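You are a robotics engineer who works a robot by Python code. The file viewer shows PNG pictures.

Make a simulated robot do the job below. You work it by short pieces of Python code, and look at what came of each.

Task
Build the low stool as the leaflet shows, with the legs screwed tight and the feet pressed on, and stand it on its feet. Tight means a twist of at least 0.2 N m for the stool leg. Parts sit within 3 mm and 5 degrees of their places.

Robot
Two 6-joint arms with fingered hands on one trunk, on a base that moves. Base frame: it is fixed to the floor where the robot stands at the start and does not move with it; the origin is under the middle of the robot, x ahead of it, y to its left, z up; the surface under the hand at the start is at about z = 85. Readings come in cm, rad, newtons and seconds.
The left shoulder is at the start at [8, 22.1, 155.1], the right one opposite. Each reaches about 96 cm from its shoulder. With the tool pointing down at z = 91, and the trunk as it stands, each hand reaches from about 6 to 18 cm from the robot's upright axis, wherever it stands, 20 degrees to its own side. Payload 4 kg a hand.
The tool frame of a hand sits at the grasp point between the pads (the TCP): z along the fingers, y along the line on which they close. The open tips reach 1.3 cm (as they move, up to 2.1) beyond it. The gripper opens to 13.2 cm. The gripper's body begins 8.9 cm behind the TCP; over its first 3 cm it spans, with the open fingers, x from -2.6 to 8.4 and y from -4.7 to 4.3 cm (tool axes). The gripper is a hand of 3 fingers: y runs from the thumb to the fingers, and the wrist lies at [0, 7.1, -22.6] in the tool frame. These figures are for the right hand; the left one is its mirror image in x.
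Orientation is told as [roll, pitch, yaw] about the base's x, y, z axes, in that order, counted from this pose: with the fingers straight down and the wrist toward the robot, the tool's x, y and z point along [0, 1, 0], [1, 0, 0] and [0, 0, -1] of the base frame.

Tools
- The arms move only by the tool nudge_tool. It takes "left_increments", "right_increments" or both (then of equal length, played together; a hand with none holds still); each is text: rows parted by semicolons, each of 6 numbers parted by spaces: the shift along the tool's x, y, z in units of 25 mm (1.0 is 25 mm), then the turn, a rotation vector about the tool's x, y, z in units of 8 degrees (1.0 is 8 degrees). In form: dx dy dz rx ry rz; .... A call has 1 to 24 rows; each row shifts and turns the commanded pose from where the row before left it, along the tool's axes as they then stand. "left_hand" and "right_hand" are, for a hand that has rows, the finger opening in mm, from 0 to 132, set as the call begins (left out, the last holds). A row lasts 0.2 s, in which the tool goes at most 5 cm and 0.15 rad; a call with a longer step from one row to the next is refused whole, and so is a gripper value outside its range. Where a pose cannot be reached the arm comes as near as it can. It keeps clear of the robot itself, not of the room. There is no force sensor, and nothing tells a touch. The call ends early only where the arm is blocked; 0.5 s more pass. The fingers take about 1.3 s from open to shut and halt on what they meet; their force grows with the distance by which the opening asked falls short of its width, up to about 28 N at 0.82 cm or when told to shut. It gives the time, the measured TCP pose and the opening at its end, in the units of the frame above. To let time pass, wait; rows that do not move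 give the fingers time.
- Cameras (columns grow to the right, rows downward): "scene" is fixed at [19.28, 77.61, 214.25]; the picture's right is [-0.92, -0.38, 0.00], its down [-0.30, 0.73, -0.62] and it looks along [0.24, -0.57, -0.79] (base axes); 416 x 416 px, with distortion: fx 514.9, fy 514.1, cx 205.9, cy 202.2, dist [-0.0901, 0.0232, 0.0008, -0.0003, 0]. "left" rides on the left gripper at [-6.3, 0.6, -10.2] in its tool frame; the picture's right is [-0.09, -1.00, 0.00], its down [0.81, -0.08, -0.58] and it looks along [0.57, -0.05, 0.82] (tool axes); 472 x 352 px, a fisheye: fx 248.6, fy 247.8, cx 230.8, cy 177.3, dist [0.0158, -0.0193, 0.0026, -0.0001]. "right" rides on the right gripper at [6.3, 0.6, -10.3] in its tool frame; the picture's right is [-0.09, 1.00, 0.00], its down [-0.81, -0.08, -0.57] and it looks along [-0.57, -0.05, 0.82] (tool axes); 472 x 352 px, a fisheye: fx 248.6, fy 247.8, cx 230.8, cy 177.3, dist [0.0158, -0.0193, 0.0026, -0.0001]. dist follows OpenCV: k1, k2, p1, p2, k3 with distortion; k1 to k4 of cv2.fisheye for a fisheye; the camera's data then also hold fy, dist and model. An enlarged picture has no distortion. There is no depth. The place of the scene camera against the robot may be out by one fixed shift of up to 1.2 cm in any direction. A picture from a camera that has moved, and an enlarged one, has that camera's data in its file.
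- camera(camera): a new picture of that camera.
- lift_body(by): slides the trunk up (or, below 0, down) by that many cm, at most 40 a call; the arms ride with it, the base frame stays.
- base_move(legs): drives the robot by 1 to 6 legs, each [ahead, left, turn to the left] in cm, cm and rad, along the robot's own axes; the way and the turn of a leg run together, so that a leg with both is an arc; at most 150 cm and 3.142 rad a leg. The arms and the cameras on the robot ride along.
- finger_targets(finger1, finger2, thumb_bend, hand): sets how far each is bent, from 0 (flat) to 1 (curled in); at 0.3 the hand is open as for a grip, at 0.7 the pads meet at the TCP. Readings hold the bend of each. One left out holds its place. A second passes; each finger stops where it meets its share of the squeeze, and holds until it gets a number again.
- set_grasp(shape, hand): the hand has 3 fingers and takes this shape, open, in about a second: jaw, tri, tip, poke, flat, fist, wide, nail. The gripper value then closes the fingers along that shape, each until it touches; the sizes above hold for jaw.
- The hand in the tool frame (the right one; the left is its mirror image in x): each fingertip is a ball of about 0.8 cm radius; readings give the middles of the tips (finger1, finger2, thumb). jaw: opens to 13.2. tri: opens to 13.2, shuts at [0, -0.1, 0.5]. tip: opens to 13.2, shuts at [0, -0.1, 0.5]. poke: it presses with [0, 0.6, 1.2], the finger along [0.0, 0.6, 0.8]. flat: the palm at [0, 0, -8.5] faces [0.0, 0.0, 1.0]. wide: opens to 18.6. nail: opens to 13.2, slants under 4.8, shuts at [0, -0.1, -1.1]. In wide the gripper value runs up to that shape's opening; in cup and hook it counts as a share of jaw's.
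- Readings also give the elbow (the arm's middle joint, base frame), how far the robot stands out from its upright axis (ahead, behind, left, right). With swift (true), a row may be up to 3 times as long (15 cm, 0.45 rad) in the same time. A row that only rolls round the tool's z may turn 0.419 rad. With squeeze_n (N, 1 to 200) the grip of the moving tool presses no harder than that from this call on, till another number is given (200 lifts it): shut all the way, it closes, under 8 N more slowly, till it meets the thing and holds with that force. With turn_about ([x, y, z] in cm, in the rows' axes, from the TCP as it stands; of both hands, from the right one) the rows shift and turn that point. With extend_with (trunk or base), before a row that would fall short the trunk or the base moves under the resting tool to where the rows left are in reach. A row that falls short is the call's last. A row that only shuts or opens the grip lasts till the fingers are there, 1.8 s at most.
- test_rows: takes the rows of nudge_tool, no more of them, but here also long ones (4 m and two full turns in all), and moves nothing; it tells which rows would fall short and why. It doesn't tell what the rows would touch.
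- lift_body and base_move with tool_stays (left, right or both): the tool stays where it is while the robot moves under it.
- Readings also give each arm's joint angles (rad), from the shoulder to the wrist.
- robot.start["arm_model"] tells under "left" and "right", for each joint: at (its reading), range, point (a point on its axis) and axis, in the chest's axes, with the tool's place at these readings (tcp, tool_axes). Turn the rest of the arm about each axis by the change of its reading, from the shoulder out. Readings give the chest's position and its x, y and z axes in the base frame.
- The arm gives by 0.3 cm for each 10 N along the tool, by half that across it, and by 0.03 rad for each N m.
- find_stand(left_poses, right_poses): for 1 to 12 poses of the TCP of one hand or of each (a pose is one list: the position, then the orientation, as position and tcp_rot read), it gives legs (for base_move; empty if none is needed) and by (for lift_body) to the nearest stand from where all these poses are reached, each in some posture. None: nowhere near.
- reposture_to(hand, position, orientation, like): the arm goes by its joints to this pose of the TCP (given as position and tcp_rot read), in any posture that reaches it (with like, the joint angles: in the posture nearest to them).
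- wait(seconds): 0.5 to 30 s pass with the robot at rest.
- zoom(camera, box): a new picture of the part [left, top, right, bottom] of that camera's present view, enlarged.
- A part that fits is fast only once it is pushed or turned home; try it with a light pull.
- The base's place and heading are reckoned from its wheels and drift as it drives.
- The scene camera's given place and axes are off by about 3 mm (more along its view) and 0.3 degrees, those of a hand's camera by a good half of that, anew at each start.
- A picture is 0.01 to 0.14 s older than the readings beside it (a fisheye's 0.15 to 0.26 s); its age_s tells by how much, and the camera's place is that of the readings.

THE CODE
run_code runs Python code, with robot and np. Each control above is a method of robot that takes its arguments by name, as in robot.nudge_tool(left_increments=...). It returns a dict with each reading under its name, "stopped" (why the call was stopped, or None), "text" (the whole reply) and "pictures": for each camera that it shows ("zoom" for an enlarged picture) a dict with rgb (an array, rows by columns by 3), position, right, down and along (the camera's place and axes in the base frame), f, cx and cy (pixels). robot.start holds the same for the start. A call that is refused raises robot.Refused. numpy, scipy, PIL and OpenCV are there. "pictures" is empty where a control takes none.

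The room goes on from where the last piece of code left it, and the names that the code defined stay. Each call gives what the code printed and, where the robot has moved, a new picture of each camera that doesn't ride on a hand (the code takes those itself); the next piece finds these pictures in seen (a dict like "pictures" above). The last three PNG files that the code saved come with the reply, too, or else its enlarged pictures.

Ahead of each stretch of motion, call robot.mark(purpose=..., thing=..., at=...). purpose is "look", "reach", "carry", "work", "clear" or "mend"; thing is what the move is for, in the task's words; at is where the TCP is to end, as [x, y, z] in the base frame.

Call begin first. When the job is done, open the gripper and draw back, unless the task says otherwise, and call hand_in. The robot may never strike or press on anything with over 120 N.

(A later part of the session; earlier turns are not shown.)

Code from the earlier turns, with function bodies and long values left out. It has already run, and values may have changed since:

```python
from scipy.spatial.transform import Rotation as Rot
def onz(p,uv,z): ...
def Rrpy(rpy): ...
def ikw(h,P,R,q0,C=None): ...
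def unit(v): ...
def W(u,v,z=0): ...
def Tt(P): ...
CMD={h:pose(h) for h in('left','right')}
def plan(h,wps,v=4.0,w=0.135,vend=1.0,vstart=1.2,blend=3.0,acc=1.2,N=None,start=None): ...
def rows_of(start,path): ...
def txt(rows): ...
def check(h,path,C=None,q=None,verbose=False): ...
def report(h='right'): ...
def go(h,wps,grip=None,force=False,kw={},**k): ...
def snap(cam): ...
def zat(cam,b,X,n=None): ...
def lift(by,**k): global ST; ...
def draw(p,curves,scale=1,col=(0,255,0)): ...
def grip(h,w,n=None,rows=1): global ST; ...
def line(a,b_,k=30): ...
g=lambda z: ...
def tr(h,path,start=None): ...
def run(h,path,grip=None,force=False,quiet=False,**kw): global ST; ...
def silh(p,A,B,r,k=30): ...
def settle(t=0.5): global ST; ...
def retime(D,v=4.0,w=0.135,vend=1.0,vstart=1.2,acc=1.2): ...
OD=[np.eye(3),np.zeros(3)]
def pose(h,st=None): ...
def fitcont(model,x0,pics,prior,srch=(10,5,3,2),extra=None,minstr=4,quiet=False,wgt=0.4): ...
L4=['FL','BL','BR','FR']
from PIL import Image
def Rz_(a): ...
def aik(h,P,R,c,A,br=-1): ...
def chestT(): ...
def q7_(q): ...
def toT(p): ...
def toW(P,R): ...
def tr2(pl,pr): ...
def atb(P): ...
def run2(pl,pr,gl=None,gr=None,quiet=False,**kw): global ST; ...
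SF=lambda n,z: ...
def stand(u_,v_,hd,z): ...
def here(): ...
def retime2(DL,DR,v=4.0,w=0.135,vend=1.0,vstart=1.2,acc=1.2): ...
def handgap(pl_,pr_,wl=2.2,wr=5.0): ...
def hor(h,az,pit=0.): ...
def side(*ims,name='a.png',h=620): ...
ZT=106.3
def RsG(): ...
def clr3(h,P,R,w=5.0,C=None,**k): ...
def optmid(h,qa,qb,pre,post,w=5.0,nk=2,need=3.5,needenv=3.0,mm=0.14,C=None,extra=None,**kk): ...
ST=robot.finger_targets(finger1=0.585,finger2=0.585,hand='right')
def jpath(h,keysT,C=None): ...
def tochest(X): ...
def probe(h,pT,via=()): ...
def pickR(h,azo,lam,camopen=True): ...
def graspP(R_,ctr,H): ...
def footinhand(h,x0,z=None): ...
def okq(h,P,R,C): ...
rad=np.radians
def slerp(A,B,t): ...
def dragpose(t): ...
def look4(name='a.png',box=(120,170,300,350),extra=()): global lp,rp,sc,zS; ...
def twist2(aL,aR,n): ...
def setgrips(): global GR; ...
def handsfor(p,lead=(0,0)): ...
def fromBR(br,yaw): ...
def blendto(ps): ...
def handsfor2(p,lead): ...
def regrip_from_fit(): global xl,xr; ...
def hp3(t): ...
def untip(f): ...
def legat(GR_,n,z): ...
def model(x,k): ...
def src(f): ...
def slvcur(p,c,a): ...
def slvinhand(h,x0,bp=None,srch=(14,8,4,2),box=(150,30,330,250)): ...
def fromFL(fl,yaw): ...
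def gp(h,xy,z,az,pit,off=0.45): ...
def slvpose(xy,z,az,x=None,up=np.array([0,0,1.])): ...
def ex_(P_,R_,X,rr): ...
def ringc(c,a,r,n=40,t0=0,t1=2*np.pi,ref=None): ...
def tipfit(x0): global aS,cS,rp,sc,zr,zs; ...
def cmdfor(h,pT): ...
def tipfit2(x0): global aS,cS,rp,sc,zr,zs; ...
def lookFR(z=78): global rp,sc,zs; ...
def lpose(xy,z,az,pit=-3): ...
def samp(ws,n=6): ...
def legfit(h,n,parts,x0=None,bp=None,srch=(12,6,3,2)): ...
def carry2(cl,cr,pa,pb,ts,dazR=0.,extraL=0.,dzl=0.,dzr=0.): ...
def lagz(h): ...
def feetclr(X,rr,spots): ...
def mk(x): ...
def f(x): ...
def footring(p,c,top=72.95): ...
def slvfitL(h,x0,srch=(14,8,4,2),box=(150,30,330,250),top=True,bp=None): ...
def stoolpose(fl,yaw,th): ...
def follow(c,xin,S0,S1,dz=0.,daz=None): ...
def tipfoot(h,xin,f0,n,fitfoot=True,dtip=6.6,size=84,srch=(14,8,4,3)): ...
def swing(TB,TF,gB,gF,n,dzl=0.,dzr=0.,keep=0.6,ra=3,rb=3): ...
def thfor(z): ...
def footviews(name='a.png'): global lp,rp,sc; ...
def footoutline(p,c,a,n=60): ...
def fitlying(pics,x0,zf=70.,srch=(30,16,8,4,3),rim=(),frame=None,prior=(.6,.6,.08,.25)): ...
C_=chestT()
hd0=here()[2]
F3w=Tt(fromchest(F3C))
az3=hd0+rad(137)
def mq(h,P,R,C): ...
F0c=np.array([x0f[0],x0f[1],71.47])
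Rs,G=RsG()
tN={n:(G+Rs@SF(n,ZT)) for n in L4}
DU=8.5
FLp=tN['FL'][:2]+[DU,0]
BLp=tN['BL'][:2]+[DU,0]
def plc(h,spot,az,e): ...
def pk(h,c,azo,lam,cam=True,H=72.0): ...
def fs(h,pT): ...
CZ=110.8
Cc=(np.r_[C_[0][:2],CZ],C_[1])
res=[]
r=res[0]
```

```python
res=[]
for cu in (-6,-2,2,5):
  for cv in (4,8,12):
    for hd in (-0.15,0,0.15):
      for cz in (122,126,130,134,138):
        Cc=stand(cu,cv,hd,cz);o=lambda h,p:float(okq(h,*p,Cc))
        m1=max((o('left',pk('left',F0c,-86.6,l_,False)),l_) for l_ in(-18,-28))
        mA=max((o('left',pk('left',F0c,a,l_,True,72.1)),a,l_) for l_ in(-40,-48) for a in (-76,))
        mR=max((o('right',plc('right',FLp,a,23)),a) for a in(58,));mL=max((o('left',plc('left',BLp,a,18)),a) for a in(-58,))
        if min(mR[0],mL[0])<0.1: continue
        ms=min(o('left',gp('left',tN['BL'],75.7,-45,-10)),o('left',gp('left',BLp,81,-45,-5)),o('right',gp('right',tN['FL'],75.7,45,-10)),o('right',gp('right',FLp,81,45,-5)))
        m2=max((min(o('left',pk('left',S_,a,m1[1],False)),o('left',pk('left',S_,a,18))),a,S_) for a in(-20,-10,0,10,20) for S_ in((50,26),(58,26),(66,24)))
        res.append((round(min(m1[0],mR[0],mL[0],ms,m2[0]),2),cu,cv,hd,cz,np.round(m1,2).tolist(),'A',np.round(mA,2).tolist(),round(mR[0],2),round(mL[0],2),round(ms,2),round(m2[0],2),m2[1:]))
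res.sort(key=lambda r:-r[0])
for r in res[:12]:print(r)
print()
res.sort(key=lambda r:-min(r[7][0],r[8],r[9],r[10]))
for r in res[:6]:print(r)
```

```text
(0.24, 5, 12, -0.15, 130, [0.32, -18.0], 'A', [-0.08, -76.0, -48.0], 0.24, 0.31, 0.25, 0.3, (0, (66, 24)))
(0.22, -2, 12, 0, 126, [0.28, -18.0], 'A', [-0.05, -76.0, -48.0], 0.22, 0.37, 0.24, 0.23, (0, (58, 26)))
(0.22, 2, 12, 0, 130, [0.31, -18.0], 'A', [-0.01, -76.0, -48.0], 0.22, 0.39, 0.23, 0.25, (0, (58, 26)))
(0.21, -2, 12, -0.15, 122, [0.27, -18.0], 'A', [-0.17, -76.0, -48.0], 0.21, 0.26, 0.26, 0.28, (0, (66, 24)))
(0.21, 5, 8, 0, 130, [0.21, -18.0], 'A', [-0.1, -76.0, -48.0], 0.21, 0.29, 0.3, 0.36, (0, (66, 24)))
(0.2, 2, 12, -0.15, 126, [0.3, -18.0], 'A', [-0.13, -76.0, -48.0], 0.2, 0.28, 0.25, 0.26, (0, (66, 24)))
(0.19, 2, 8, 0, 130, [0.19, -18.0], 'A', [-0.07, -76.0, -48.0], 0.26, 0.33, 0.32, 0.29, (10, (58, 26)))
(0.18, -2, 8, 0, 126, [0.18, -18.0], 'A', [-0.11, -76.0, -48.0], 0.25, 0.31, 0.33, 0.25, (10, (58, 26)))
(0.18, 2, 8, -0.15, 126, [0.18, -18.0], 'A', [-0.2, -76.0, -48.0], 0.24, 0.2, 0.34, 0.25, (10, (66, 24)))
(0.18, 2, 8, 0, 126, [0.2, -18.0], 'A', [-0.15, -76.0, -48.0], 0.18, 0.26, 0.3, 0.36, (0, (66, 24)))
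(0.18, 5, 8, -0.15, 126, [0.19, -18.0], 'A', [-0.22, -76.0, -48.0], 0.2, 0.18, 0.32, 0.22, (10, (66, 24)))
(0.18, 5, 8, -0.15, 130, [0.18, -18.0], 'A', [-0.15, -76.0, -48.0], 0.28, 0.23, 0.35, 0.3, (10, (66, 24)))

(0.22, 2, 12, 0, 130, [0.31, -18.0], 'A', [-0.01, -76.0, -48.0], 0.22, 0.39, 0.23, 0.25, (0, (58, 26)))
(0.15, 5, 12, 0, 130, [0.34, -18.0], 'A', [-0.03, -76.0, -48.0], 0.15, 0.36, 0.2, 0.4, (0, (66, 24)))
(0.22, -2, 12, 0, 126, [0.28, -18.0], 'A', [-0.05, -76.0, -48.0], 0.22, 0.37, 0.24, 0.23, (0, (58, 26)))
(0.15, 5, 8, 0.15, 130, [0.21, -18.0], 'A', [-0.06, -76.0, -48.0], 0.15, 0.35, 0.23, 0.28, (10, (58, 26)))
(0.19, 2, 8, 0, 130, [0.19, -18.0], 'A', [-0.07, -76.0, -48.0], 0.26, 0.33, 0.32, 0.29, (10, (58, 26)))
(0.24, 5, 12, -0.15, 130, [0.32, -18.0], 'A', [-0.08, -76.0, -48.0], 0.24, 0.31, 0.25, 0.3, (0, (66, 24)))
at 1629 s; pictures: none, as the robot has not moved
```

```python
C_=chestT();ST2=(0.0,11.0,0.0);CZ2=128.
def chT(X): return np.r_[C_[0][:2],0]+C_[1]@np.array(X,float)
lam3=22
g3=pk('right',F3w,np.degrees(az3),lam3,True,27.95);pre3=(g3[0]-g3[1][:,2]*5.0+[0,0,3.8],g3[1]);pre3b=(pre3[0]+[3,-1,6],g3[1])
RLr=Rz_(np.array(hd0))@pickR('left',rad(-86.6),rad(-20),False);rdyL=(chT([45,20,87]),RLr)
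print(mq('left',*rdyL,C_),mq('right',*pre3,C_))
cl,cr=toT(CMD['left']),toT(CMD['right'])
r1=(cr[0]-cr[1][:,2]*6+[0,0,0],cr[1]);l1=(cl[0]-cl[1][:,2]*4+[0,2,1],cl[1])
qr1=q7_(aik('right',*r1,*C_)[0]);qr2=q7_(aik('right',*pre3b,*C_)[0]);ql1=q7_(aik('left',*l1,*C_)[0]);ql2=q7_(aik('left',*rdyL,*C_)[0])
def exb(P_,R_,X,rr):
    Y=(X-np.r_[C_[0][:2],0])@C_[1];return max(0,31-(Y[:,2]-rr).min())
ksR=optmid('right',qr1,qr2,[qr1],[qr2],w=4.6,nk=2,extra=exb);ksL=optmid('left',ql1,ql2,[ql1],[],w=4.6,nk=2)
DR,QR=jpath('right',ksR+[pre3]);DL,QL=jpath('left',ksL+[rdyL])
pl_,pr_=retime2(DL,DR,v=4.2,w=0.14,vend=0.9)
print(len(pl_),check('left',pl_),check('right',pr_));print(tr2(pl_,pr_)[:300])
for a,b_ in list(zip(pl_,pr_)):print(Tt(a[0]).round(0),clr3('left',*toT(a),w=4.6),'|',Tt(b_[0]).round(0),tochest(b_[0]).round(0),clr3('right',*toT(b_),w=4.6),round(handgap(a,b_,4.6,4.6),1))
```

```text
(array([ 0.17,  0.23,  2.46,  0.37, -1.96, -2.85]), 0.04) (array([-1.55,  0.1 ,  0.94,  0.22, -1.79,  0.84]), 0.21)
35 (0.044, 0.13, array([ 0.167,  0.228,  0.   ,  2.463,  0.364, -1.964, -2.852])) (-0.024, 0.1, array([-1.556,  0.108,  0.   ,  0.936,  0.227, -1.793,  0.839]))
right hand would fall short: row 20 (row 20: joint 5 at its end (1 is at the shoulder); short by 0.7 cm and 0.035 rad; another posture of the arm reaches the last pose; with extend_with the robot looks for a place from which the rows are in reach)
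left fingertips at the last pose, as now bent (base 
[33. 15. 80.] (2.9, 8.1, 0.38) | [33. -4. 80.] [58. -9. 80.] (3.5, 5.8, 0.56) 9.8
[31. 17. 81.] (5.0, 9.2, 0.3) | [31. -5. 81.] [ 56. -10.  81.] (5.2, 6.5, 0.52) 12.4
[31. 17. 83.] (5.3, 11.5, 0.25) | [28. -5. 81.] [ 54. -11.  81.] (7.3, 7.6, 0.45) 13.4
[31. 17. 86.] (5.3, 14.0, 0.22) | [27. -3. 80.] [53. -9. 80.] (7.2, 7.1, 0.4) 12.7
[31. 17. 87.] (5.6, 15.7, 0.21) | [27. -1. 78.] [52. -7. 78.] (7.1, 7.1, 0.37) 12.0
[31. 17. 89.] (5.6, 16.8, 0.19) | [26.  1. 77.] [50. -5. 77.] (7.5, 6.6, 0.34) 12.0
[31. 16. 91.] (5.6, 17.7, 0.19) | [25.  4. 76.] [49. -3. 76.] (8.7, 6.2, 0.31) 12.7
[31. 16. 92.] (5.6, 18.4, 0.18) | [24.  6. 74.] [48. -1. 74.] (9.9, 6.2, 0.28) 12.3
[31. 15. 93.] (5.5, 18.9, 0.17) | [23.  8. 72.] [46.  1. 72.] (11.4, 6.7, 0.26) 11.3
[31. 15. 94.] (5.4, 19.4, 0.17) | [21. 11. 71.] [44.  3. 71.] (11.5, 7.4, 0.24) 11.0
[31. 14. 95.] (5.4, 19.8, 0.16) | [20. 13. 69.] [42.  5. 69.] (12.4, 8.5, 0.22) 10.4
[30. 13. 96.] (5.5, 20.1, 0.16) | [18. 15. 67.] [40.  7. 67.] (13.7, 10.0, 0.2) 10.4
[30. 13. 97.] (5.2, 20.3, 0.16) | [16. 17. 65.] [38.  9. 65.] (15.7, 11.8, 0.19) 11.1
[30. 12. 97.] (4.9, 20.2, 0.16) | [14. 19. 63.] [35. 10. 63.] (17.5, 13.9, 0.18) 12.2
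[29. 12. 97.] (4.9, 20.0, 0.16) | [12. 20. 61.] [33. 11. 61.] (18.4, 15.2, 0.17) 13.3
[29. 12. 97.] (5.1, 19.8, 0.17) | [11. 22. 59.] [32. 12. 59.] (19.2, 15.4, 0.21) 12.7
[29. 11. 96.] (5.6, 19.6, 0.18) | [10. 23. 56.] [31. 13. 56.] (19.4, 15.9, 0.29) 12.6
[29. 11. 95.] (6.2, 19.4, 0.19) | [10. 24. 54.] [31. 14. 54.] (20.2, 16.6, 0.38) 13.1
[29. 11. 95.] (5.8, 19.0, 0.2) | [10. 25. 52.] [31. 15. 52.] (21.3, 17.7, 0.47) 14.1
[29. 11. 94.] (5.4, 18.7, 0.21) | [ 9. 26. 50.] [30. 16. 50.] (22.9, 19.2, 0.53) 15.5
[29. 11. 93.] (5.1, 18.3, 0.22) | [ 7. 26. 48.] [27. 16. 48.] (24.9, 21.0, 0.52) 17.2
[28. 12. 92.] (4.8, 18.0, 0.22) | [ 4. 26. 46.] [24. 15. 46.] (27.2, 23.0, 0.47) 19.1
[28. 12. 91.] (4.7, 17.8, 0.23) | [ 1. 25. 45.] [22. 14. 45.] (29.4, 24.9, 0.41) 21.1
[28. 13. 91.] (4.7, 17.5, 0.23) | [-1. 23. 44.] [20. 12. 44.] (31.5, 26.8, 0.33) 23.1
[28. 13. 90.] (4.8, 17.2, 0.23) | [-4. 22. 43.] [18. 10. 43.] (33.7, 28.7, 0.25) 25.3
[28. 14. 89.] (5.0, 17.0, 0.22) | [-5. 20. 43.] [16.  8. 43.] (35.8, 30.6, 0.17) 27.6
[28. 15. 89.] (5.4, 16.6, 0.22) | [-7. 18. 43.] [15.  6. 43.] (38.0, 32.6, 0.09) 30.1
[28. 16. 88.] (5.9, 16.2, 0.21) | [-9. 16. 43.] [14.  4. 43.] (40.2, 34.7, 0.02) 32.9
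[27. 17. 87.] (6.6, 15.8, 0.2) | [-10.  15.  43.] [13.  2. 43.] (41.9, 36.4, -0.02) 35.0
[27. 19. 87.] (7.5, 15.6, 0.18) | [-11.  14.  42.] [12.  1. 42.] (43.2, 37.5, -0.02) 35.7
[26. 21. 87.] (8.8, 15.5, 0.16) | [-11.  14.  41.] [12.  1. 41.] (43.7, 38.6, 0.01) 36.5
[26. 23. 87.] (10.4, 15.6, 0.15) | [-12.  15.  39.] [11.  1. 39.] (43.7, 37.6, 0.06) 37.5
[26. 25. 87.] (12.1, 15.9, 0.11) | [-13.  15.  38.] [10.  2. 38.] (43.7, 36.2, 0.12) 38.3
[25. 26. 87.] (13.3, 16.1, 0.07) | [-13.  16.  37.] [10.  2. 37.] (43.7, 35.2, 0.18) 38.8
[25. 27. 87.] (14.0, 16.3, 0.04) | [-13.  16.  36.] [ 9.  3. 36.] (43.7, 34.6, 0.21) 39.1
at 1629 s; pictures: scene
```

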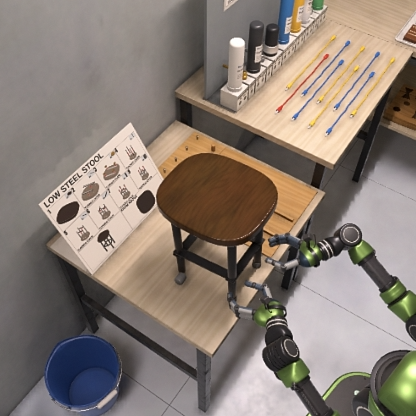

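```python
rdyL=(chT([55,22,82]),RLr);print(mq('left',*rdyL,C_))
ql2=q7_(aik('left',*rdyL,*C_)[0])
pre3=(g3[0]-g3[1][:,2]*4.0+[0,0,3.8],g3[1]);qr3=q7_(aik('right',*pre3,*C_)[0]);print(mq('right',*pre3,C_))
def exb(P_,R_,X,rr):
    Y=(X-np.r_[C_[0][:2],0])@C_[1];return max(0,33-(Y[:,2]-rr).min())
ksR=optmid('right',qr1,qr3,[qr1],[],w=4.6,nk=2,extra=exb,mm=0.18);ksL=optmid('left',ql1,ql2,[ql1],[],w=4.6,nk=2,mm=0.16,need=4)
DR,QR=jpath('right',ksR+[pre3]);DL,QL=jpath('left',ksL+[rdyL])
pl_,pr_=retime2(DL,DR,v=4.4,w=0.145,vend=0.9)
print(len(pl_),check('left',pl_),check('right',pr_));print(tr2(pl_,pr_)[:300])
for a,b_ in list(zip(pl_,pr_)):print(Tt(a[0]).round(0),clr3('left',*toT(a),w=4.6),'|',Tt(b_[0]).round(0),tochest(b_[0]).round(0),clr3('right',*toT(b_),w=4.6),round(handgap(a,b_,4.6,4.6),1))
```

```text
(array([ 0.17,  0.31,  2.1 ,  0.34, -1.7 , -2.95]), 0.05)
(array([-1.54,  0.12,  0.88,  0.21, -1.76,  0.82]), 0.25)
33 (0.046, 0.14, array([ 0.175,  0.31 ,  0.   ,  2.102,  0.343, -1.704, -2.956])) (0.25, 0.08, array([-1.549,  0.124,  0.   ,  0.882,  0.22 , -1.757,  0.824]))
every row is in reach
left fingertips at the last pose, as now bent (base frame): [[39.7, 17.2, 81.2], [38.8, 15.1, 82.0], [45.5, 13.6, 81.7]]
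right fingertips at the last pose, as now bent (base frame): [[-3.8, 18.9, 34.5], [-3.0, 16.8, 35.4], [-9.6, 15.4, 35.1]]
[33. 15. 80.] (2.9, 8.2, 0.38) | [33. -4. 80.] [58. -9. 80.] (3.4, 5.7, 0.56) 9.7
[31. 17. 82.] (4.9, 9.3, 0.3) | [31. -5. 80.] [ 57. -10.  80.] (4.8, 6.3, 0.53) 12.1
[31. 18. 82.] (5.3, 10.0, 0.28) | [28. -5. 81.] [ 54. -11.  81.] (7.3, 7.7, 0.46) 13.6
[31. 18. 83.] (4.8, 11.4, 0.27) | [28. -4. 80.] [ 54. -10.  80.] (7.0, 6.8, 0.44) 12.9
[32. 17. 84.] (4.3, 12.4, 0.27) | [28. -2. 78.] [53. -9. 78.] (6.4, 5.8, 0.43) 11.9
[32. 17. 85.] (4.0, 13.0, 0.27) | [28. -0. 77.] [53. -7. 77.] (5.8, 5.2, 0.42) 11.2
[32. 17. 87.] (3.9, 13.5, 0.27) | [27.  2. 75.] [52. -5. 75.] (5.9, 3.8, 0.42) 11.1
[32. 16. 88.] (4.0, 14.0, 0.27) | [27.  4. 73.] [51. -3. 73.] (6.7, 3.1, 0.41) 11.7
[32. 16. 89.] (4.0, 14.2, 0.27) | [26.  6. 71.] [50. -1. 71.] (7.7, 2.8, 0.41) 11.4
[32. 15. 90.] (4.0, 14.5, 0.27) | [25.  8. 68.] [49.  2. 68.] (9.2, 3.3, 0.4) 10.2
[32. 14. 90.] (4.0, 14.8, 0.27) | [24. 11. 66.] [47.  4. 66.] (9.3, 4.3, 0.4) 10.0
[32. 14. 91.] (4.0, 15.0, 0.27) | [23. 13. 64.] [46.  5. 64.] (10.7, 5.8, 0.39) 10.2
[31. 13. 91.] (4.2, 15.1, 0.27) | [21. 15. 61.] [44.  7. 61.] (12.4, 7.9, 0.39) 10.7
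[31. 13. 92.] (4.6, 15.1, 0.27) | [19. 17. 59.] [41.  9. 59.] (14.5, 10.1, 0.38) 11.8
[31. 12. 91.] (4.9, 14.9, 0.27) | [17. 18. 57.] [39. 10. 57.] (15.9, 12.1, 0.37) 13.4
[30. 12. 91.] (4.9, 14.6, 0.28) | [15. 20. 55.] [37. 11. 55.] (16.7, 12.2, 0.37) 13.3
[30. 12. 90.] (4.9, 14.2, 0.29) | [13. 21. 53.] [35. 12. 53.] (17.2, 12.7, 0.36) 13.0
[30. 12. 90.] (4.6, 13.8, 0.3) | [11. 22. 51.] [33. 12. 51.] (17.4, 13.4, 0.35) 12.9
[30. 13. 89.] (4.4, 13.3, 0.31) | [ 9. 23. 49.] [30. 13. 49.] (18.2, 14.4, 0.35) 13.2
[29. 13. 88.] (4.1, 12.9, 0.32) | [ 7. 23. 47.] [28. 13. 47.] (19.3, 15.6, 0.34) 14.0
[29. 13. 87.] (4.0, 12.5, 0.33) | [ 5. 23. 45.] [26. 13. 45.] (20.9, 17.0, 0.33) 15.2
[29. 14. 86.] (4.0, 12.1, 0.34) | [ 2. 23. 44.] [24. 12. 44.] (22.8, 18.6, 0.33) 16.8
[29. 15. 85.] (4.0, 11.7, 0.35) | [ 0. 23. 42.] [21. 12. 42.] (24.9, 20.4, 0.32) 18.9
[29. 15. 84.] (4.0, 11.4, 0.36) | [-2. 23. 41.] [20. 11. 41.] (27.2, 22.3, 0.31) 21.5
[29. 16. 83.] (4.3, 11.0, 0.37) | [-4. 22. 40.] [18. 10. 40.] (29.6, 24.4, 0.3) 24.4
[30. 18. 83.] (4.5, 10.5, 0.38) | [-5. 21. 39.] [16.  9. 39.] (32.1, 26.6, 0.3) 27.5
[30. 19. 82.] (4.9, 10.1, 0.39) | [-7. 21. 38.] [15.  8. 38.] (34.6, 28.9, 0.29) 29.6
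[31. 21. 82.] (5.8, 9.9, 0.37) | [-9. 20. 37.] [13.  7. 37.] (37.2, 31.3, 0.28) 32.1
[32. 22. 81.] (6.9, 9.8, 0.35) | [-10.  19.  37.] [12.  6. 37.] (39.7, 33.7, 0.27) 34.9
[33. 24. 81.] (8.3, 9.9, 0.29) | [-11.  18.  36.] [11.  5. 36.] (42.2, 34.5, 0.26) 38.1
[34. 26. 82.] (9.7, 10.0, 0.17) | [-12.  17.  36.] [10.  3. 36.] (43.7, 34.1, 0.26) 41.2
[35. 27. 82.] (10.6, 10.1, 0.09) | [-13.  16.  36.] [10.  3. 36.] (43.7, 33.8, 0.25) 43.5
[35. 27. 82.] (11.2, 10.2, 0.05) | [-13.  16.  35.] [10.  2. 35.] (43.7, 33.7, 0.25) 44.9
at 1629 s; pictures: scene
```

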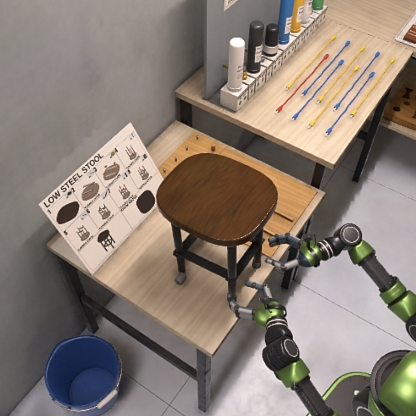

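```python
for dr in(-14,14):
    Rr=Rz_(np.array(rad(dr)))@RLr;print(dr,mq('left',chT([55,22,82]),Rr,C_))
dr=max((-14,14),key=lambda d:okq('left',chT([55,22,82]),Rz_(np.array(rad(d)))@RLr,C_))
rdyL=(chT([55,22,82]),Rz_(np.array(rad(dr)))@RLr);ql2=q7_(aik('left',*rdyL,*C_)[0])
ksR=optmid('right',qr1,qr3,[qr1],[],w=4.6,nk=2,extra=exb,mm=0.18,needenv=4.8);ksL=optmid('left',ql1,ql2,[ql1],[],w=4.6,nk=2,mm=0.16,need=4.5)
DR,QR=jpath('right',ksR+[pre3]);DL,QL=jpath('left',ksL+[rdyL])
pl_,pr_=retime2(DL,DR,v=4.4,w=0.145,vend=0.9)
cL=np.array([clr3('left',*toT(a),w=4.6) for a in pl_]);cR=np.array([clr3('right',*toT(a),w=4.6) for a in pr_]);hg=min(handgap(a,b_,4.6,4.6) for a,b_ in zip(pl_,pr_))
t=tr2(pl_,pr_);print(len(pl_),cL[2:].min(0),cR[2:].min(0),hg,t[:60])
assert cL[2:,0].min()>3.8 and cR[2:,:2].min()>4 and hg>7 and 'every row' in t
robot.mark(purpose='reach',thing='foot',at=atb(toW(*g3)[0]))
run2(pl_,pr_,gl=46,gr=46);settle()
rp=snap('right');sc=snap('scene');z3=zat('right',rp,W(*F3w),110)
side(draw(dict(rp,rgb=g(rp)),[footoutline(rp,W(*F3w),W(np.cos(az3),np.sin(az3),0))],2),g(z3),name='a.png',h=700)
```

```text
-14 (array([ 0.2 ,  0.36,  2.03,  0.52, -1.75, -3.14]), -0.13)
14 (array([ 0.13,  0.27,  2.16,  0.15, -1.68, -2.76]), 0.24)
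32 [4.5  9.   0.24] [6.2  4.3  0.25] 7.582990648481262 every row is in reach
left fingertips at the last pose, as n
left t=1636.9 tab [34.954 27.336 82.19 ] yaw_t 187.8 err [-0.171 -0.017  0.27 ] [-0.001  0.005  0.004] w 4.62 chest z 114.56 stopped: None
right t=1636.9 tab [-12.781  15.89   35.45 ] yaw_t 37.0 err [ 0.156  0.165 -0.009] [-0.001 -0.001 -0.002] w 4.59 chest z 114.56 stopped: None
at 1637 s; pictures: scene, a.png
```

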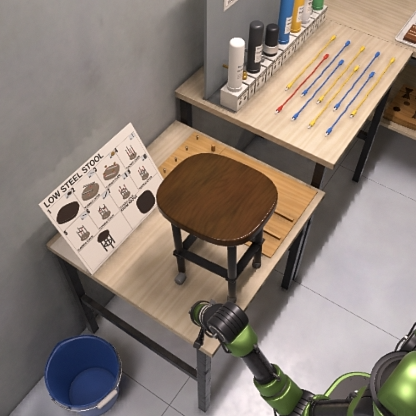

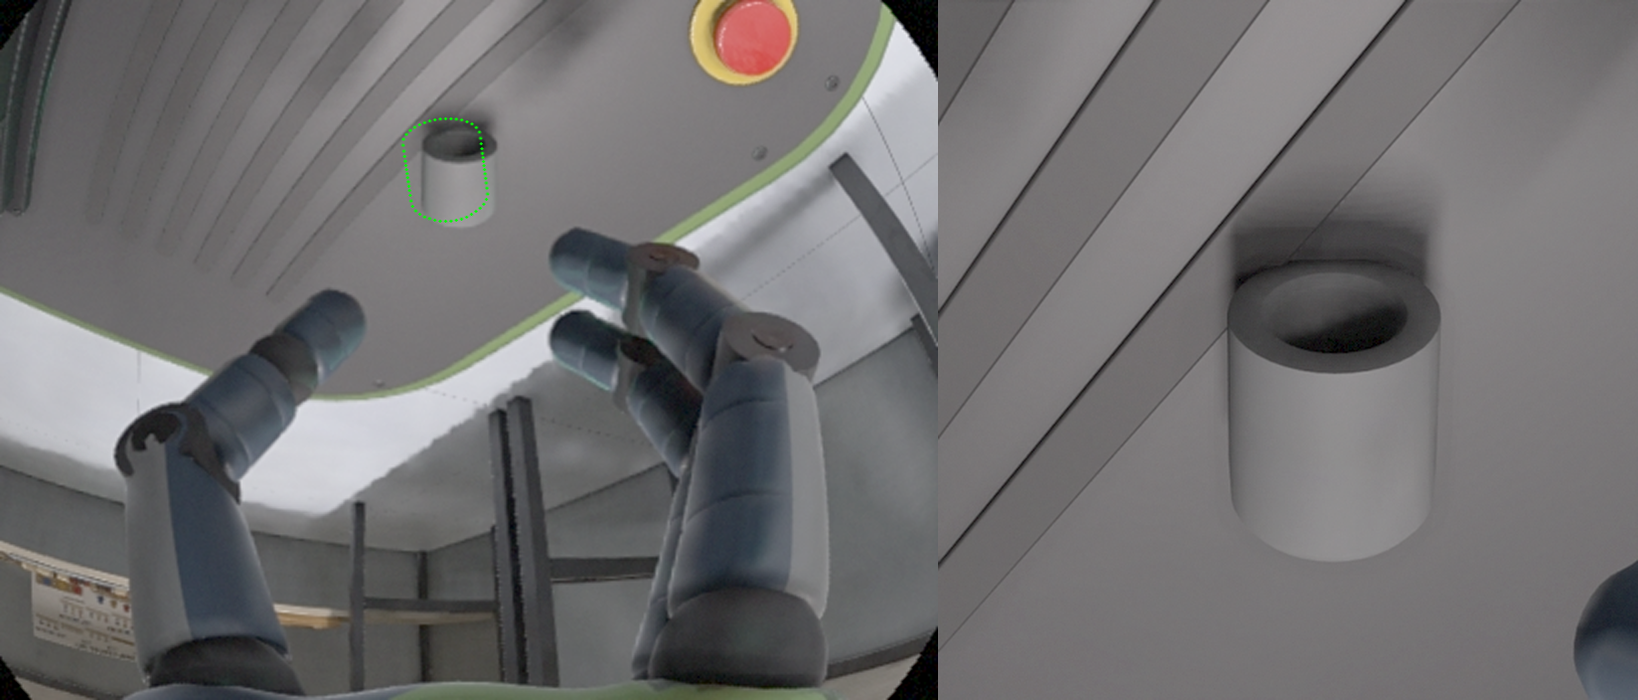

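```python
z3a=z3
lift(-3.8);settle();report('right');report('left')
rp=snap('right');F3g=F3w+np.array([0.4,0.3,0]);z3=zat('right',rp,W(*F3g),110)
x3,ims=fitlying([z3a,z3],[F3g[0],F3g[1],0,az3-0.08],zf=25.35,srch=(40,24,12,6,3),rim=(0,1),prior=(.6,.6,.3,.25))
print('e-stop',tochest(onz(rp,(372,18),28.0)) )
side(*ims,g(rp),name='a.png',h=560)
```

```text
right t=1638.4 tab [-12.705  15.767  31.72 ] yaw_t 37.0 err [0.232 0.042 0.061] [-0.001 -0.001 -0.002] w 4.59 chest z 110.78 stopped: None
right t=1638.9 tab [-12.705  15.767  31.67 ] yaw_t 36.9 err [0.232 0.042 0.011] [ 0.    -0.004 -0.003] w 4.59 chest z 110.82 stopped: None
left t=1638.9 tab [34.851 27.296 78.29 ] yaw_t 187.9 err [-0.274 -0.057  0.17 ] [0.001 0.005 0.006] w 4.62 chest z 110.82 stopped: None
fit {0: (107, 0.82), 1: (106, 1.33)}
foot [-11.27  14.42   0.19] az 121.9
e-stop [11.074 11.435 28.   ]
at 1639 s; pictures: scene, a.png
```

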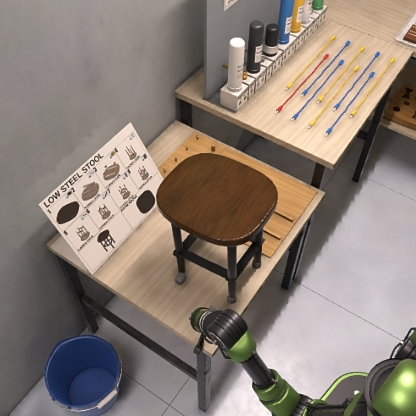

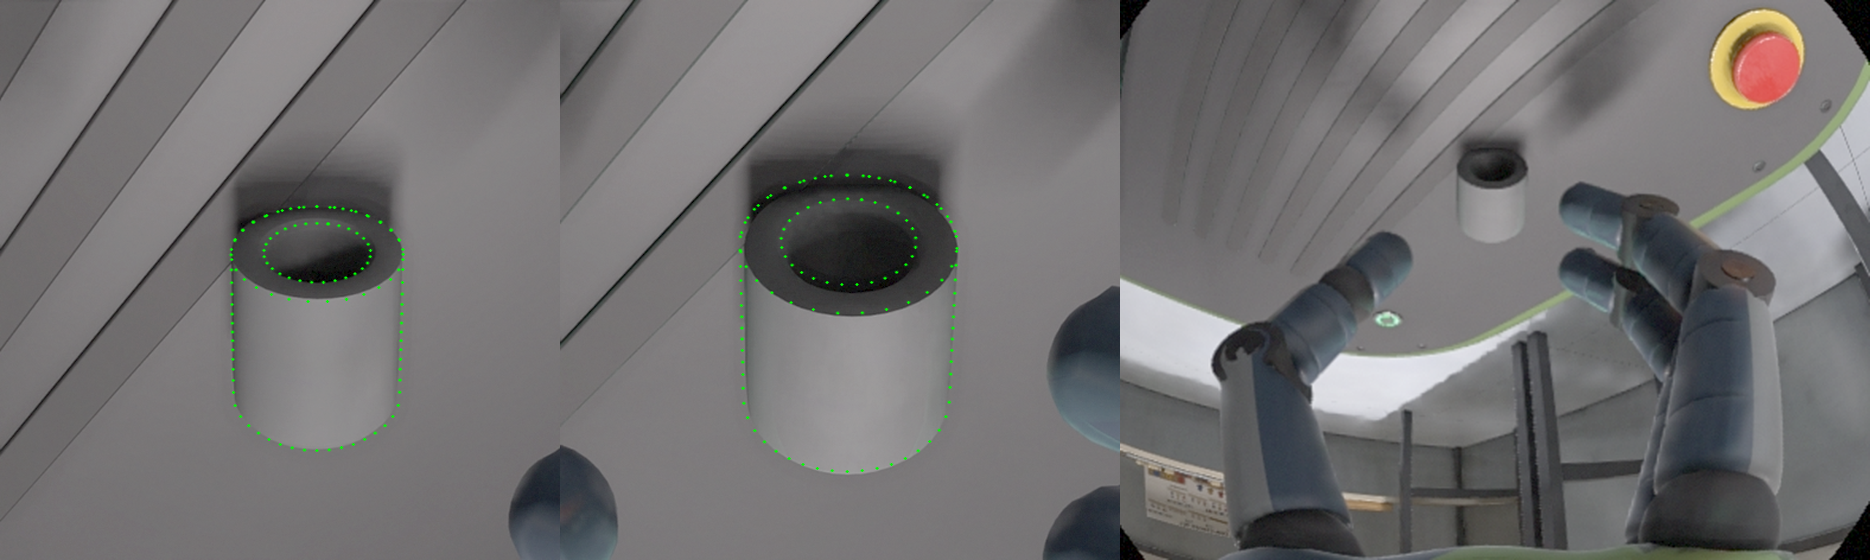

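```python
def fitlying2(pics,x0,zf,srch=(14,8,4,3),prior=(.6,.6,.3,.25,.05)):
    ca=lambda x:(W(x[0],x[1],zf+1.47+x[2]),unit(W(np.cos(x[3]),np.sin(x[3]),x[4])))
    def model(x,k):
        c,a=ca(x);p=pics[k];O=c+a*1.475;B=c-a*1.28
        return [ringc(O,a,1.40,30,-1.7,1.7,p['position']),ringc(O,a,0.86,20,-1.3,1.3,p['position']),ringc(B,a,1.53,20,-1.1,1.1,p['position'])]+[line(s1[0],s2[0],12) for s1,s2 in zip(silh(p,O-a*0.3,B,1.415,2),silh(p,B+a*0.3,O,1.515,2)[::-1])]
    x=fitcont(model,np.array(x0,float),pics,np.array(prior),srch=srch,minstr=1.5);print('foot',x[:3].round(2),'az %.1f'%np.degrees(x[3]),'slope %.3f'%x[4])
    return x,[draw(dict(p,rgb=g(p)),model(x,k),560/p['rgb'].shape[0]) for k,p in enumerate(pics)]
x3,ims=fitlying2([z3a,z3],np.r_[x3[:2],0,x3[3],-0.045],25.35)
side(*ims,name='a.png',h=560)
c3=np.array([x3[0],x3[1],26.82+x3[2]]);R3=pickR('right',x3[3],rad(lam3))
Pm,Rm=toT(pose('right'));Pc,Rc=toT(CMD['right'])
for H in (28.4,28.2,28.0,27.8,27.6):
    zt=(H-c3[2])/np.cos(rad(lam3));P=c3-R3[:,2]*zt;print(H,round(zt,2),probe('right',(P-(Pm-Pc)*[1,1,0],R3))[:140])
```

```text
fit {0: (81, 0.96), 1: (79, 0.68)}
foot [-11.27  14.43   0.21] az 121.3 slope -0.033
28.4 1.48 every row is in reach
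28.2 1.26 every row is in reach
28.0 1.05 every row is in reach
27.8 0.83 every row is in reach
27.6 0.61 right hand would fall short: row 1 (row 1: the arm would meet the robot's body; short by 0.4 cm and 0.017 rad; no clear posture reaches the
at 1639 s; pictures: scene, a.png
```

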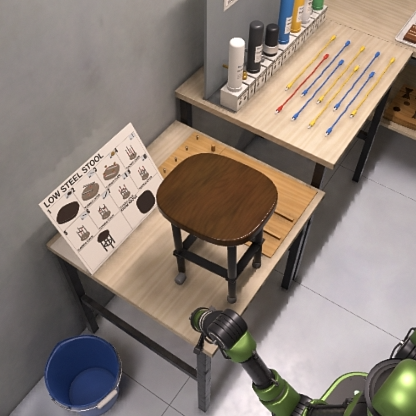

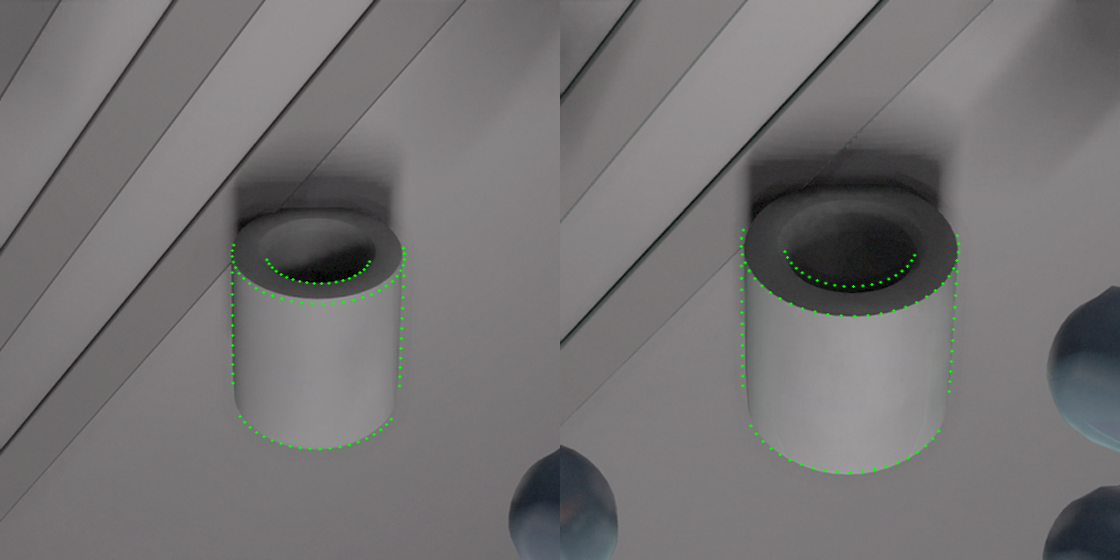

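```python
lam3=17;R3=pickR('right',x3[3],rad(lam3));o3=np.array([np.cos(x3[3]),np.sin(x3[3]),0])
P3=graspP(R3,c3+0.08*o3,27.85)
err=(Pm-Pc)*[1,1,0]
print(probe('right',(P3-err,R3))[:120])
pth=plan('right',[toW(P3-err+[0,0,1.3]+0.2*o3,R3),toW(P3-err,R3)],v=1.5,vstart=0.8,vend=0.4,blend=1.0)
try:
    run('right',pth)
except Exception as e: print('EXC',e)
settle()
rp=snap('right');z3=zat('right',rp,W(*c3),130);x3b,ims=fitlying2([z3],x3,25.35)
Pm,Rm=toT(pose('right'));c3b=np.array([x3b[0],x3b[1],26.82+x3b[2]]);print(Pm,Rm.T@(c3b-Pm),ST['right_fingertips'])
side(*ims,g(rp),name='a.png',h=620)
```

```text
every row is in reach
right t=1640.5 tab [-11.401  14.68   27.96 ] yaw_t 31.3 err [0.213 0.112 0.11 ] [-0.002  0.     0.   ] w 4.59 chest z 110.82 stopped: None
fit {0: (77, 0.23)}
foot [-11.12  14.3    0.13] az 121.4 slope -0.045
[-11.391  14.682  27.96 ] [-0.15   0.028  1.104] [[1.22, 3.09, 0.53], [-1.3, 3.07, 0.55], [-0.02, -3.24, 0.37]]
at 1641 s; pictures: scene, a.png
```

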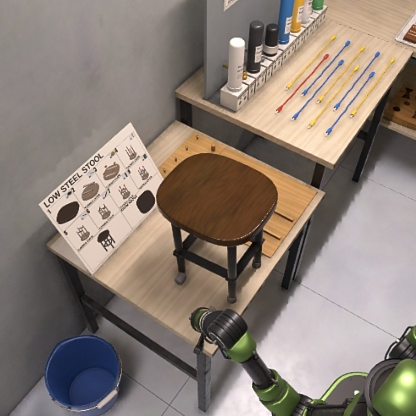

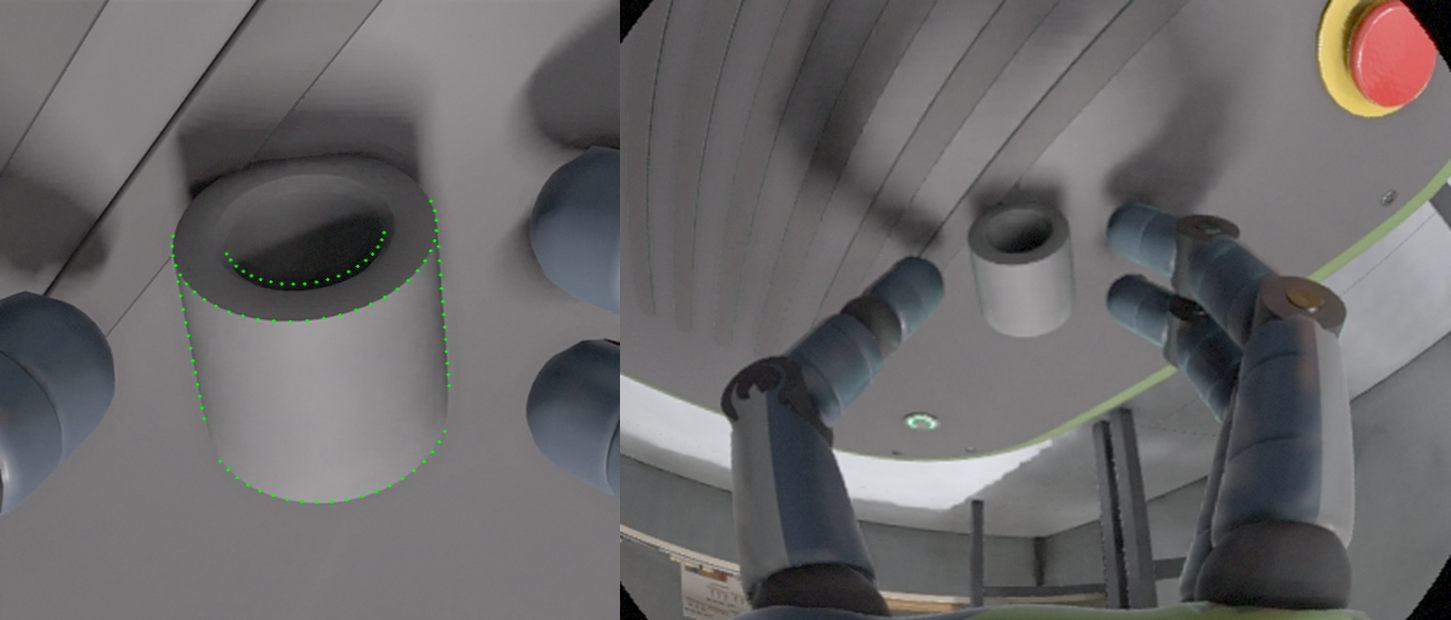

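```python
grip('right',0,n=10);settle()
xr3,im0=footinhand('right',[-0.15,0,1.1,rad(-17),0])
robot.mark(purpose='carry',thing='foot',at=atb(W(FLp[0],FLp[1],72.2)))
P,R=pose('right');Pc,Rc=toT(CMD['right'])
if ST['right_width']>2.0:
    go('right',[toW(Pc+[0.4,0,3.2],Rc)],v=1.5,vstart=0.5,vend=0.8);settle()
print(ST['right_width'],ST['right_fingertips'])
xr3,im=footinhand('right',xr3);side(im0,im,name='a.png',h=620)
```

```text
right t=1642.5 tab [-11.405  14.658  27.95 ] yaw_t 31.3 err [0.209 0.09  0.1  ] [-0.002  0.     0.   ] w 2.35 chest z 110.81 stopped: None
[[1.21, 1.92, 0.5], [-1.24, 1.89, 0.47], [-0.01, -1.97, 0.3]] [0.63, 0.63, 0.63]
fit {0: (54, 0.67)}
right foot in hand [-0.037  0.162  0.9  ] elev -11.0 side -2.7
right t=1644.1 tab [-11.177  14.66   31.   ] yaw_t 31.3 err [ 0.037  0.092 -0.05 ] [-0.002  0.     0.   ] w 2.4 chest z 110.82 stopped: None
2.4 [[1.21, 1.92, 0.5], [-1.24, 1.89, 0.47], [-0.01, -1.97, 0.3]]
fit {0: (41, 1.58)}
right foot in hand [0.183 0.128 0.696] elev -3.5 side -2.9
at 1645 s; pictures: scene, a.png
```

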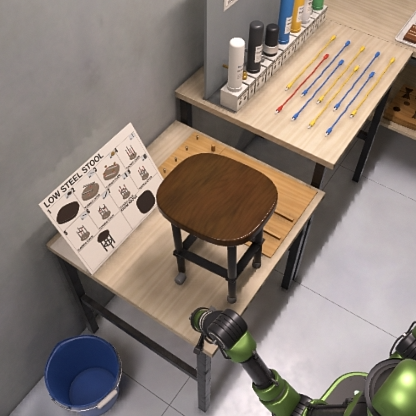

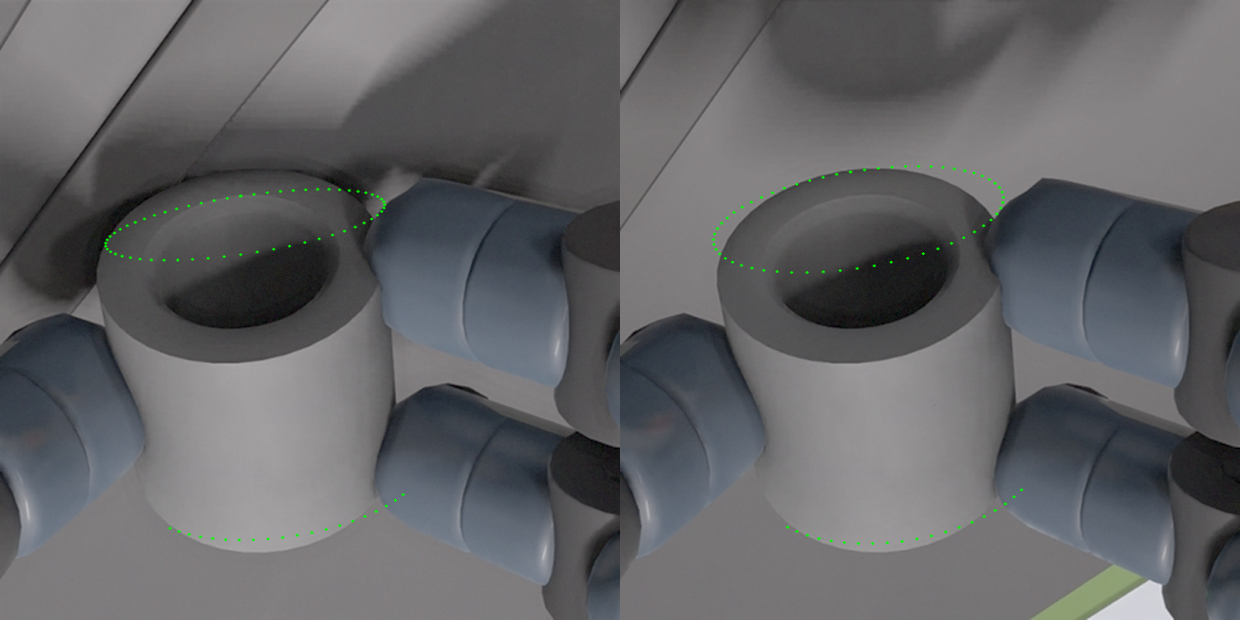

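```python
xr3,im=footinhand('right',[-0.15,0,1.1,rad(15),0]);Image.fromarray(im).save('a.png')
C_=chestT();hd0=here()[2]
rdyR=(chT([56,-25,79]),Rz_(np.array(hd0))@hor('right',rad(45),rad(-20)));print(rdyR[0],mq('right',*rdyR,C_),clr3('right',*rdyR,w=2.6))
qa=ikw('right',*toT(CMD['right']),np.array(ST['right_joint angles']),C_)[0];qb=q7_(aik('right',*rdyR,*C_)[0])
lP=toT(CMD['left'])
def exb(P_,R_,X,rr):
    Y=(X-np.r_[C_[0][:2],0])@C_[1];return max(0,29.5-(Y[:,2]-rr).min())
ksR=optmid('right',qa,qb,[],[],w=2.6,nk=2,extra=exb,mm=0.18,needenv=5,need=6)
DR,QR=jpath('right',ksR+[rdyR]);pr_=retime(DR,v=4.4,w=0.145,vend=1.0)
print(len(pr_),check('right',pr_),tr('right',pr_))
for b_ in pr_:print(Tt(b_[0]).round(0),tochest(b_[0]).round(0),clr3('right',*toT(b_),w=2.6),round(handgap(CMD['left'],b_,4.6,2.6),1))
# the drive
Cs=chestT();relp={h:(Cs[1].T@(p[0]-Cs[0]),Cs[1].T@p[1]) for h,p in(('left',lP),('right',rdyR))}
p0=here();
for t in np.linspace(0,1,6):
    p=p0+(np.array(ST2)-p0)*t;Cc=stand(*p,CZ2)
    print(round(t,1),[((Cc[0]+Cc[1]@relp[h][0]).round(0).tolist(),clr3(h,Cc[0]+Cc[1]@relp[h][0],Cc[1]@relp[h][1],w=4.6,C=Cc)) for h in('left','right')])
```

```text
fit {0: (79, 0.04)}
right foot in hand [-0.169  0.039  1.095] elev 16.6 side -0.0
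[ 27.949 -18.818  78.933] (array([ 0.54,  0.23,  1.78,  1.52, -2.11,  0.6 ]), -0.1) (16.3, 6.2, -0.1)
28 (-0.136, 0.2, array([ 0.54 ,  0.234,  0.   ,  1.782,  1.522, -2.007,  0.597])) (False, 'right hand would fall short: row 24 (row 24: joint 5 at its end (1 is at the shoulder); short by 1.6 cm and 0.087 rad; the last pose is in reach with the trunk moved by 20.0 cm; with extend_with the robot looks for a place from which the rows are in reach)')
[-10.  15.  31.] [13.  2. 31.] (41.8, 29.7, 0.26) 39.7
[-8. 15. 32.] [15.  2. 32.] (38.7, 30.3, 0.24) 36.9
[-6. 15. 33.] [17.  3. 33.] (34.4, 28.9, 0.22) 33.2
[-3. 16. 34.] [20.  4. 34.] (29.7, 24.5, 0.2) 29.4
[ 1. 15. 35.] [23.  4. 35.] (25.2, 20.4, 0.19) 26.2
[ 4. 15. 36.] [27.  4. 36.] (21.1, 16.5, 0.19) 23.7
[ 7. 15. 38.] [30.  4. 38.] (17.5, 13.1, 0.18) 22.0
[11. 14. 40.] [33.  4. 40.] (14.8, 10.1, 0.18) 21.3
[14. 13. 42.] [37.  4. 42.] (13.3, 7.5, 0.18) 21.7
[17. 11. 44.] [40.  3. 44.] (10.5, 5.7, 0.18) 22.8
[19. 11. 46.] [43.  3. 46.] (9.9, 5.7, 0.22) 23.2
[21. 10. 48.] [45.  2. 48.] (10.7, 6.7, 0.29) 22.6
[23.  9. 50.] [46.  1. 50.] (12.3, 8.2, 0.36) 22.4
[24.  8. 52.] [47.  0. 52.] (13.7, 7.8, 0.43) 22.5
[25.  7. 54.] [48. -1. 54.] (13.1, 7.9, 0.51) 22.9
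[25.  5. 57.] [49. -2. 57.] (12.9, 8.5, 0.59) 23.8
[25.  3. 60.] [50. -4. 60.] (11.9, 7.3, 0.67) 25.1
[25.  1. 63.] [50. -5. 63.] (10.2, 5.6, 0.61) 25.3
[25. -1. 66.] [50. -8. 66.] (9.4, 5.1, 0.53) 25.6
[25. -4. 69.] [ 50. -11.  69.] (10.2, 5.7, 0.46) 27.0
[25. -7. 71.] [ 51. -14.  71.] (10.3, 5.6, 0.45) 29.8
[ 27. -11.  73.] [ 53. -17.  73.] (10.5, 5.1, 0.47) 32.1
[ 28. -13.  76.] [ 55. -19.  76.] (11.0, 4.6, 0.52) 34.3
[ 29. -15.  78.] [ 57. -21.  78.] (12.0, 4.9, 0.41) 36.4
[ 30. -17.  79.] [ 58. -23.  79.] (13.4, 5.5, 0.23) 38.7
[ 30. -19.  80.] [ 58. -25.  80.] (15.1, 6.1, 0.06) 41.0
[ 29. -19.  80.] [ 57. -25.  80.] (15.9, 6.2, -0.03) 41.6
[ 28. -19.  79.] [ 56. -25.  79.] (16.3, 6.2, -0.1) 41.2
0.0 [([35.0, 27.0, 95.0], (9.7, 23.7, 0.24)), ([28.0, -19.0, 96.0], (15.5, 18.6, -0.1))]
0.2 [([39.0, 28.0, 95.0], (9.6, 23.7, 0.24)), ([34.0, -18.0, 96.0], (12.3, 15.3, -0.1))]
0.4 [([43.0, 30.0, 95.0], (9.6, 23.4, 0.24)), ([39.0, -17.0, 96.0], (10.1, 13.1, -0.1))]
0.6 [([47.0, 31.0, 95.0], (10.1, 20.9, 0.24)), ([45.0, -16.0, 96.0], (8.7, 12.9, -0.1))]
0.8 [([51.0, 32.0, 95.0], (10.9, 18.6, 0.24)), ([51.0, -15.0, 96.0], (7.9, 13.1, -0.1))]
1.0 [([55.0, 33.0, 95.0], (11.7, 16.8, 0.24)), ([56.0, -14.0, 96.0], (7.2, 13.4, -0.1))]
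at 1645 s; pictures: scene, a.png
```

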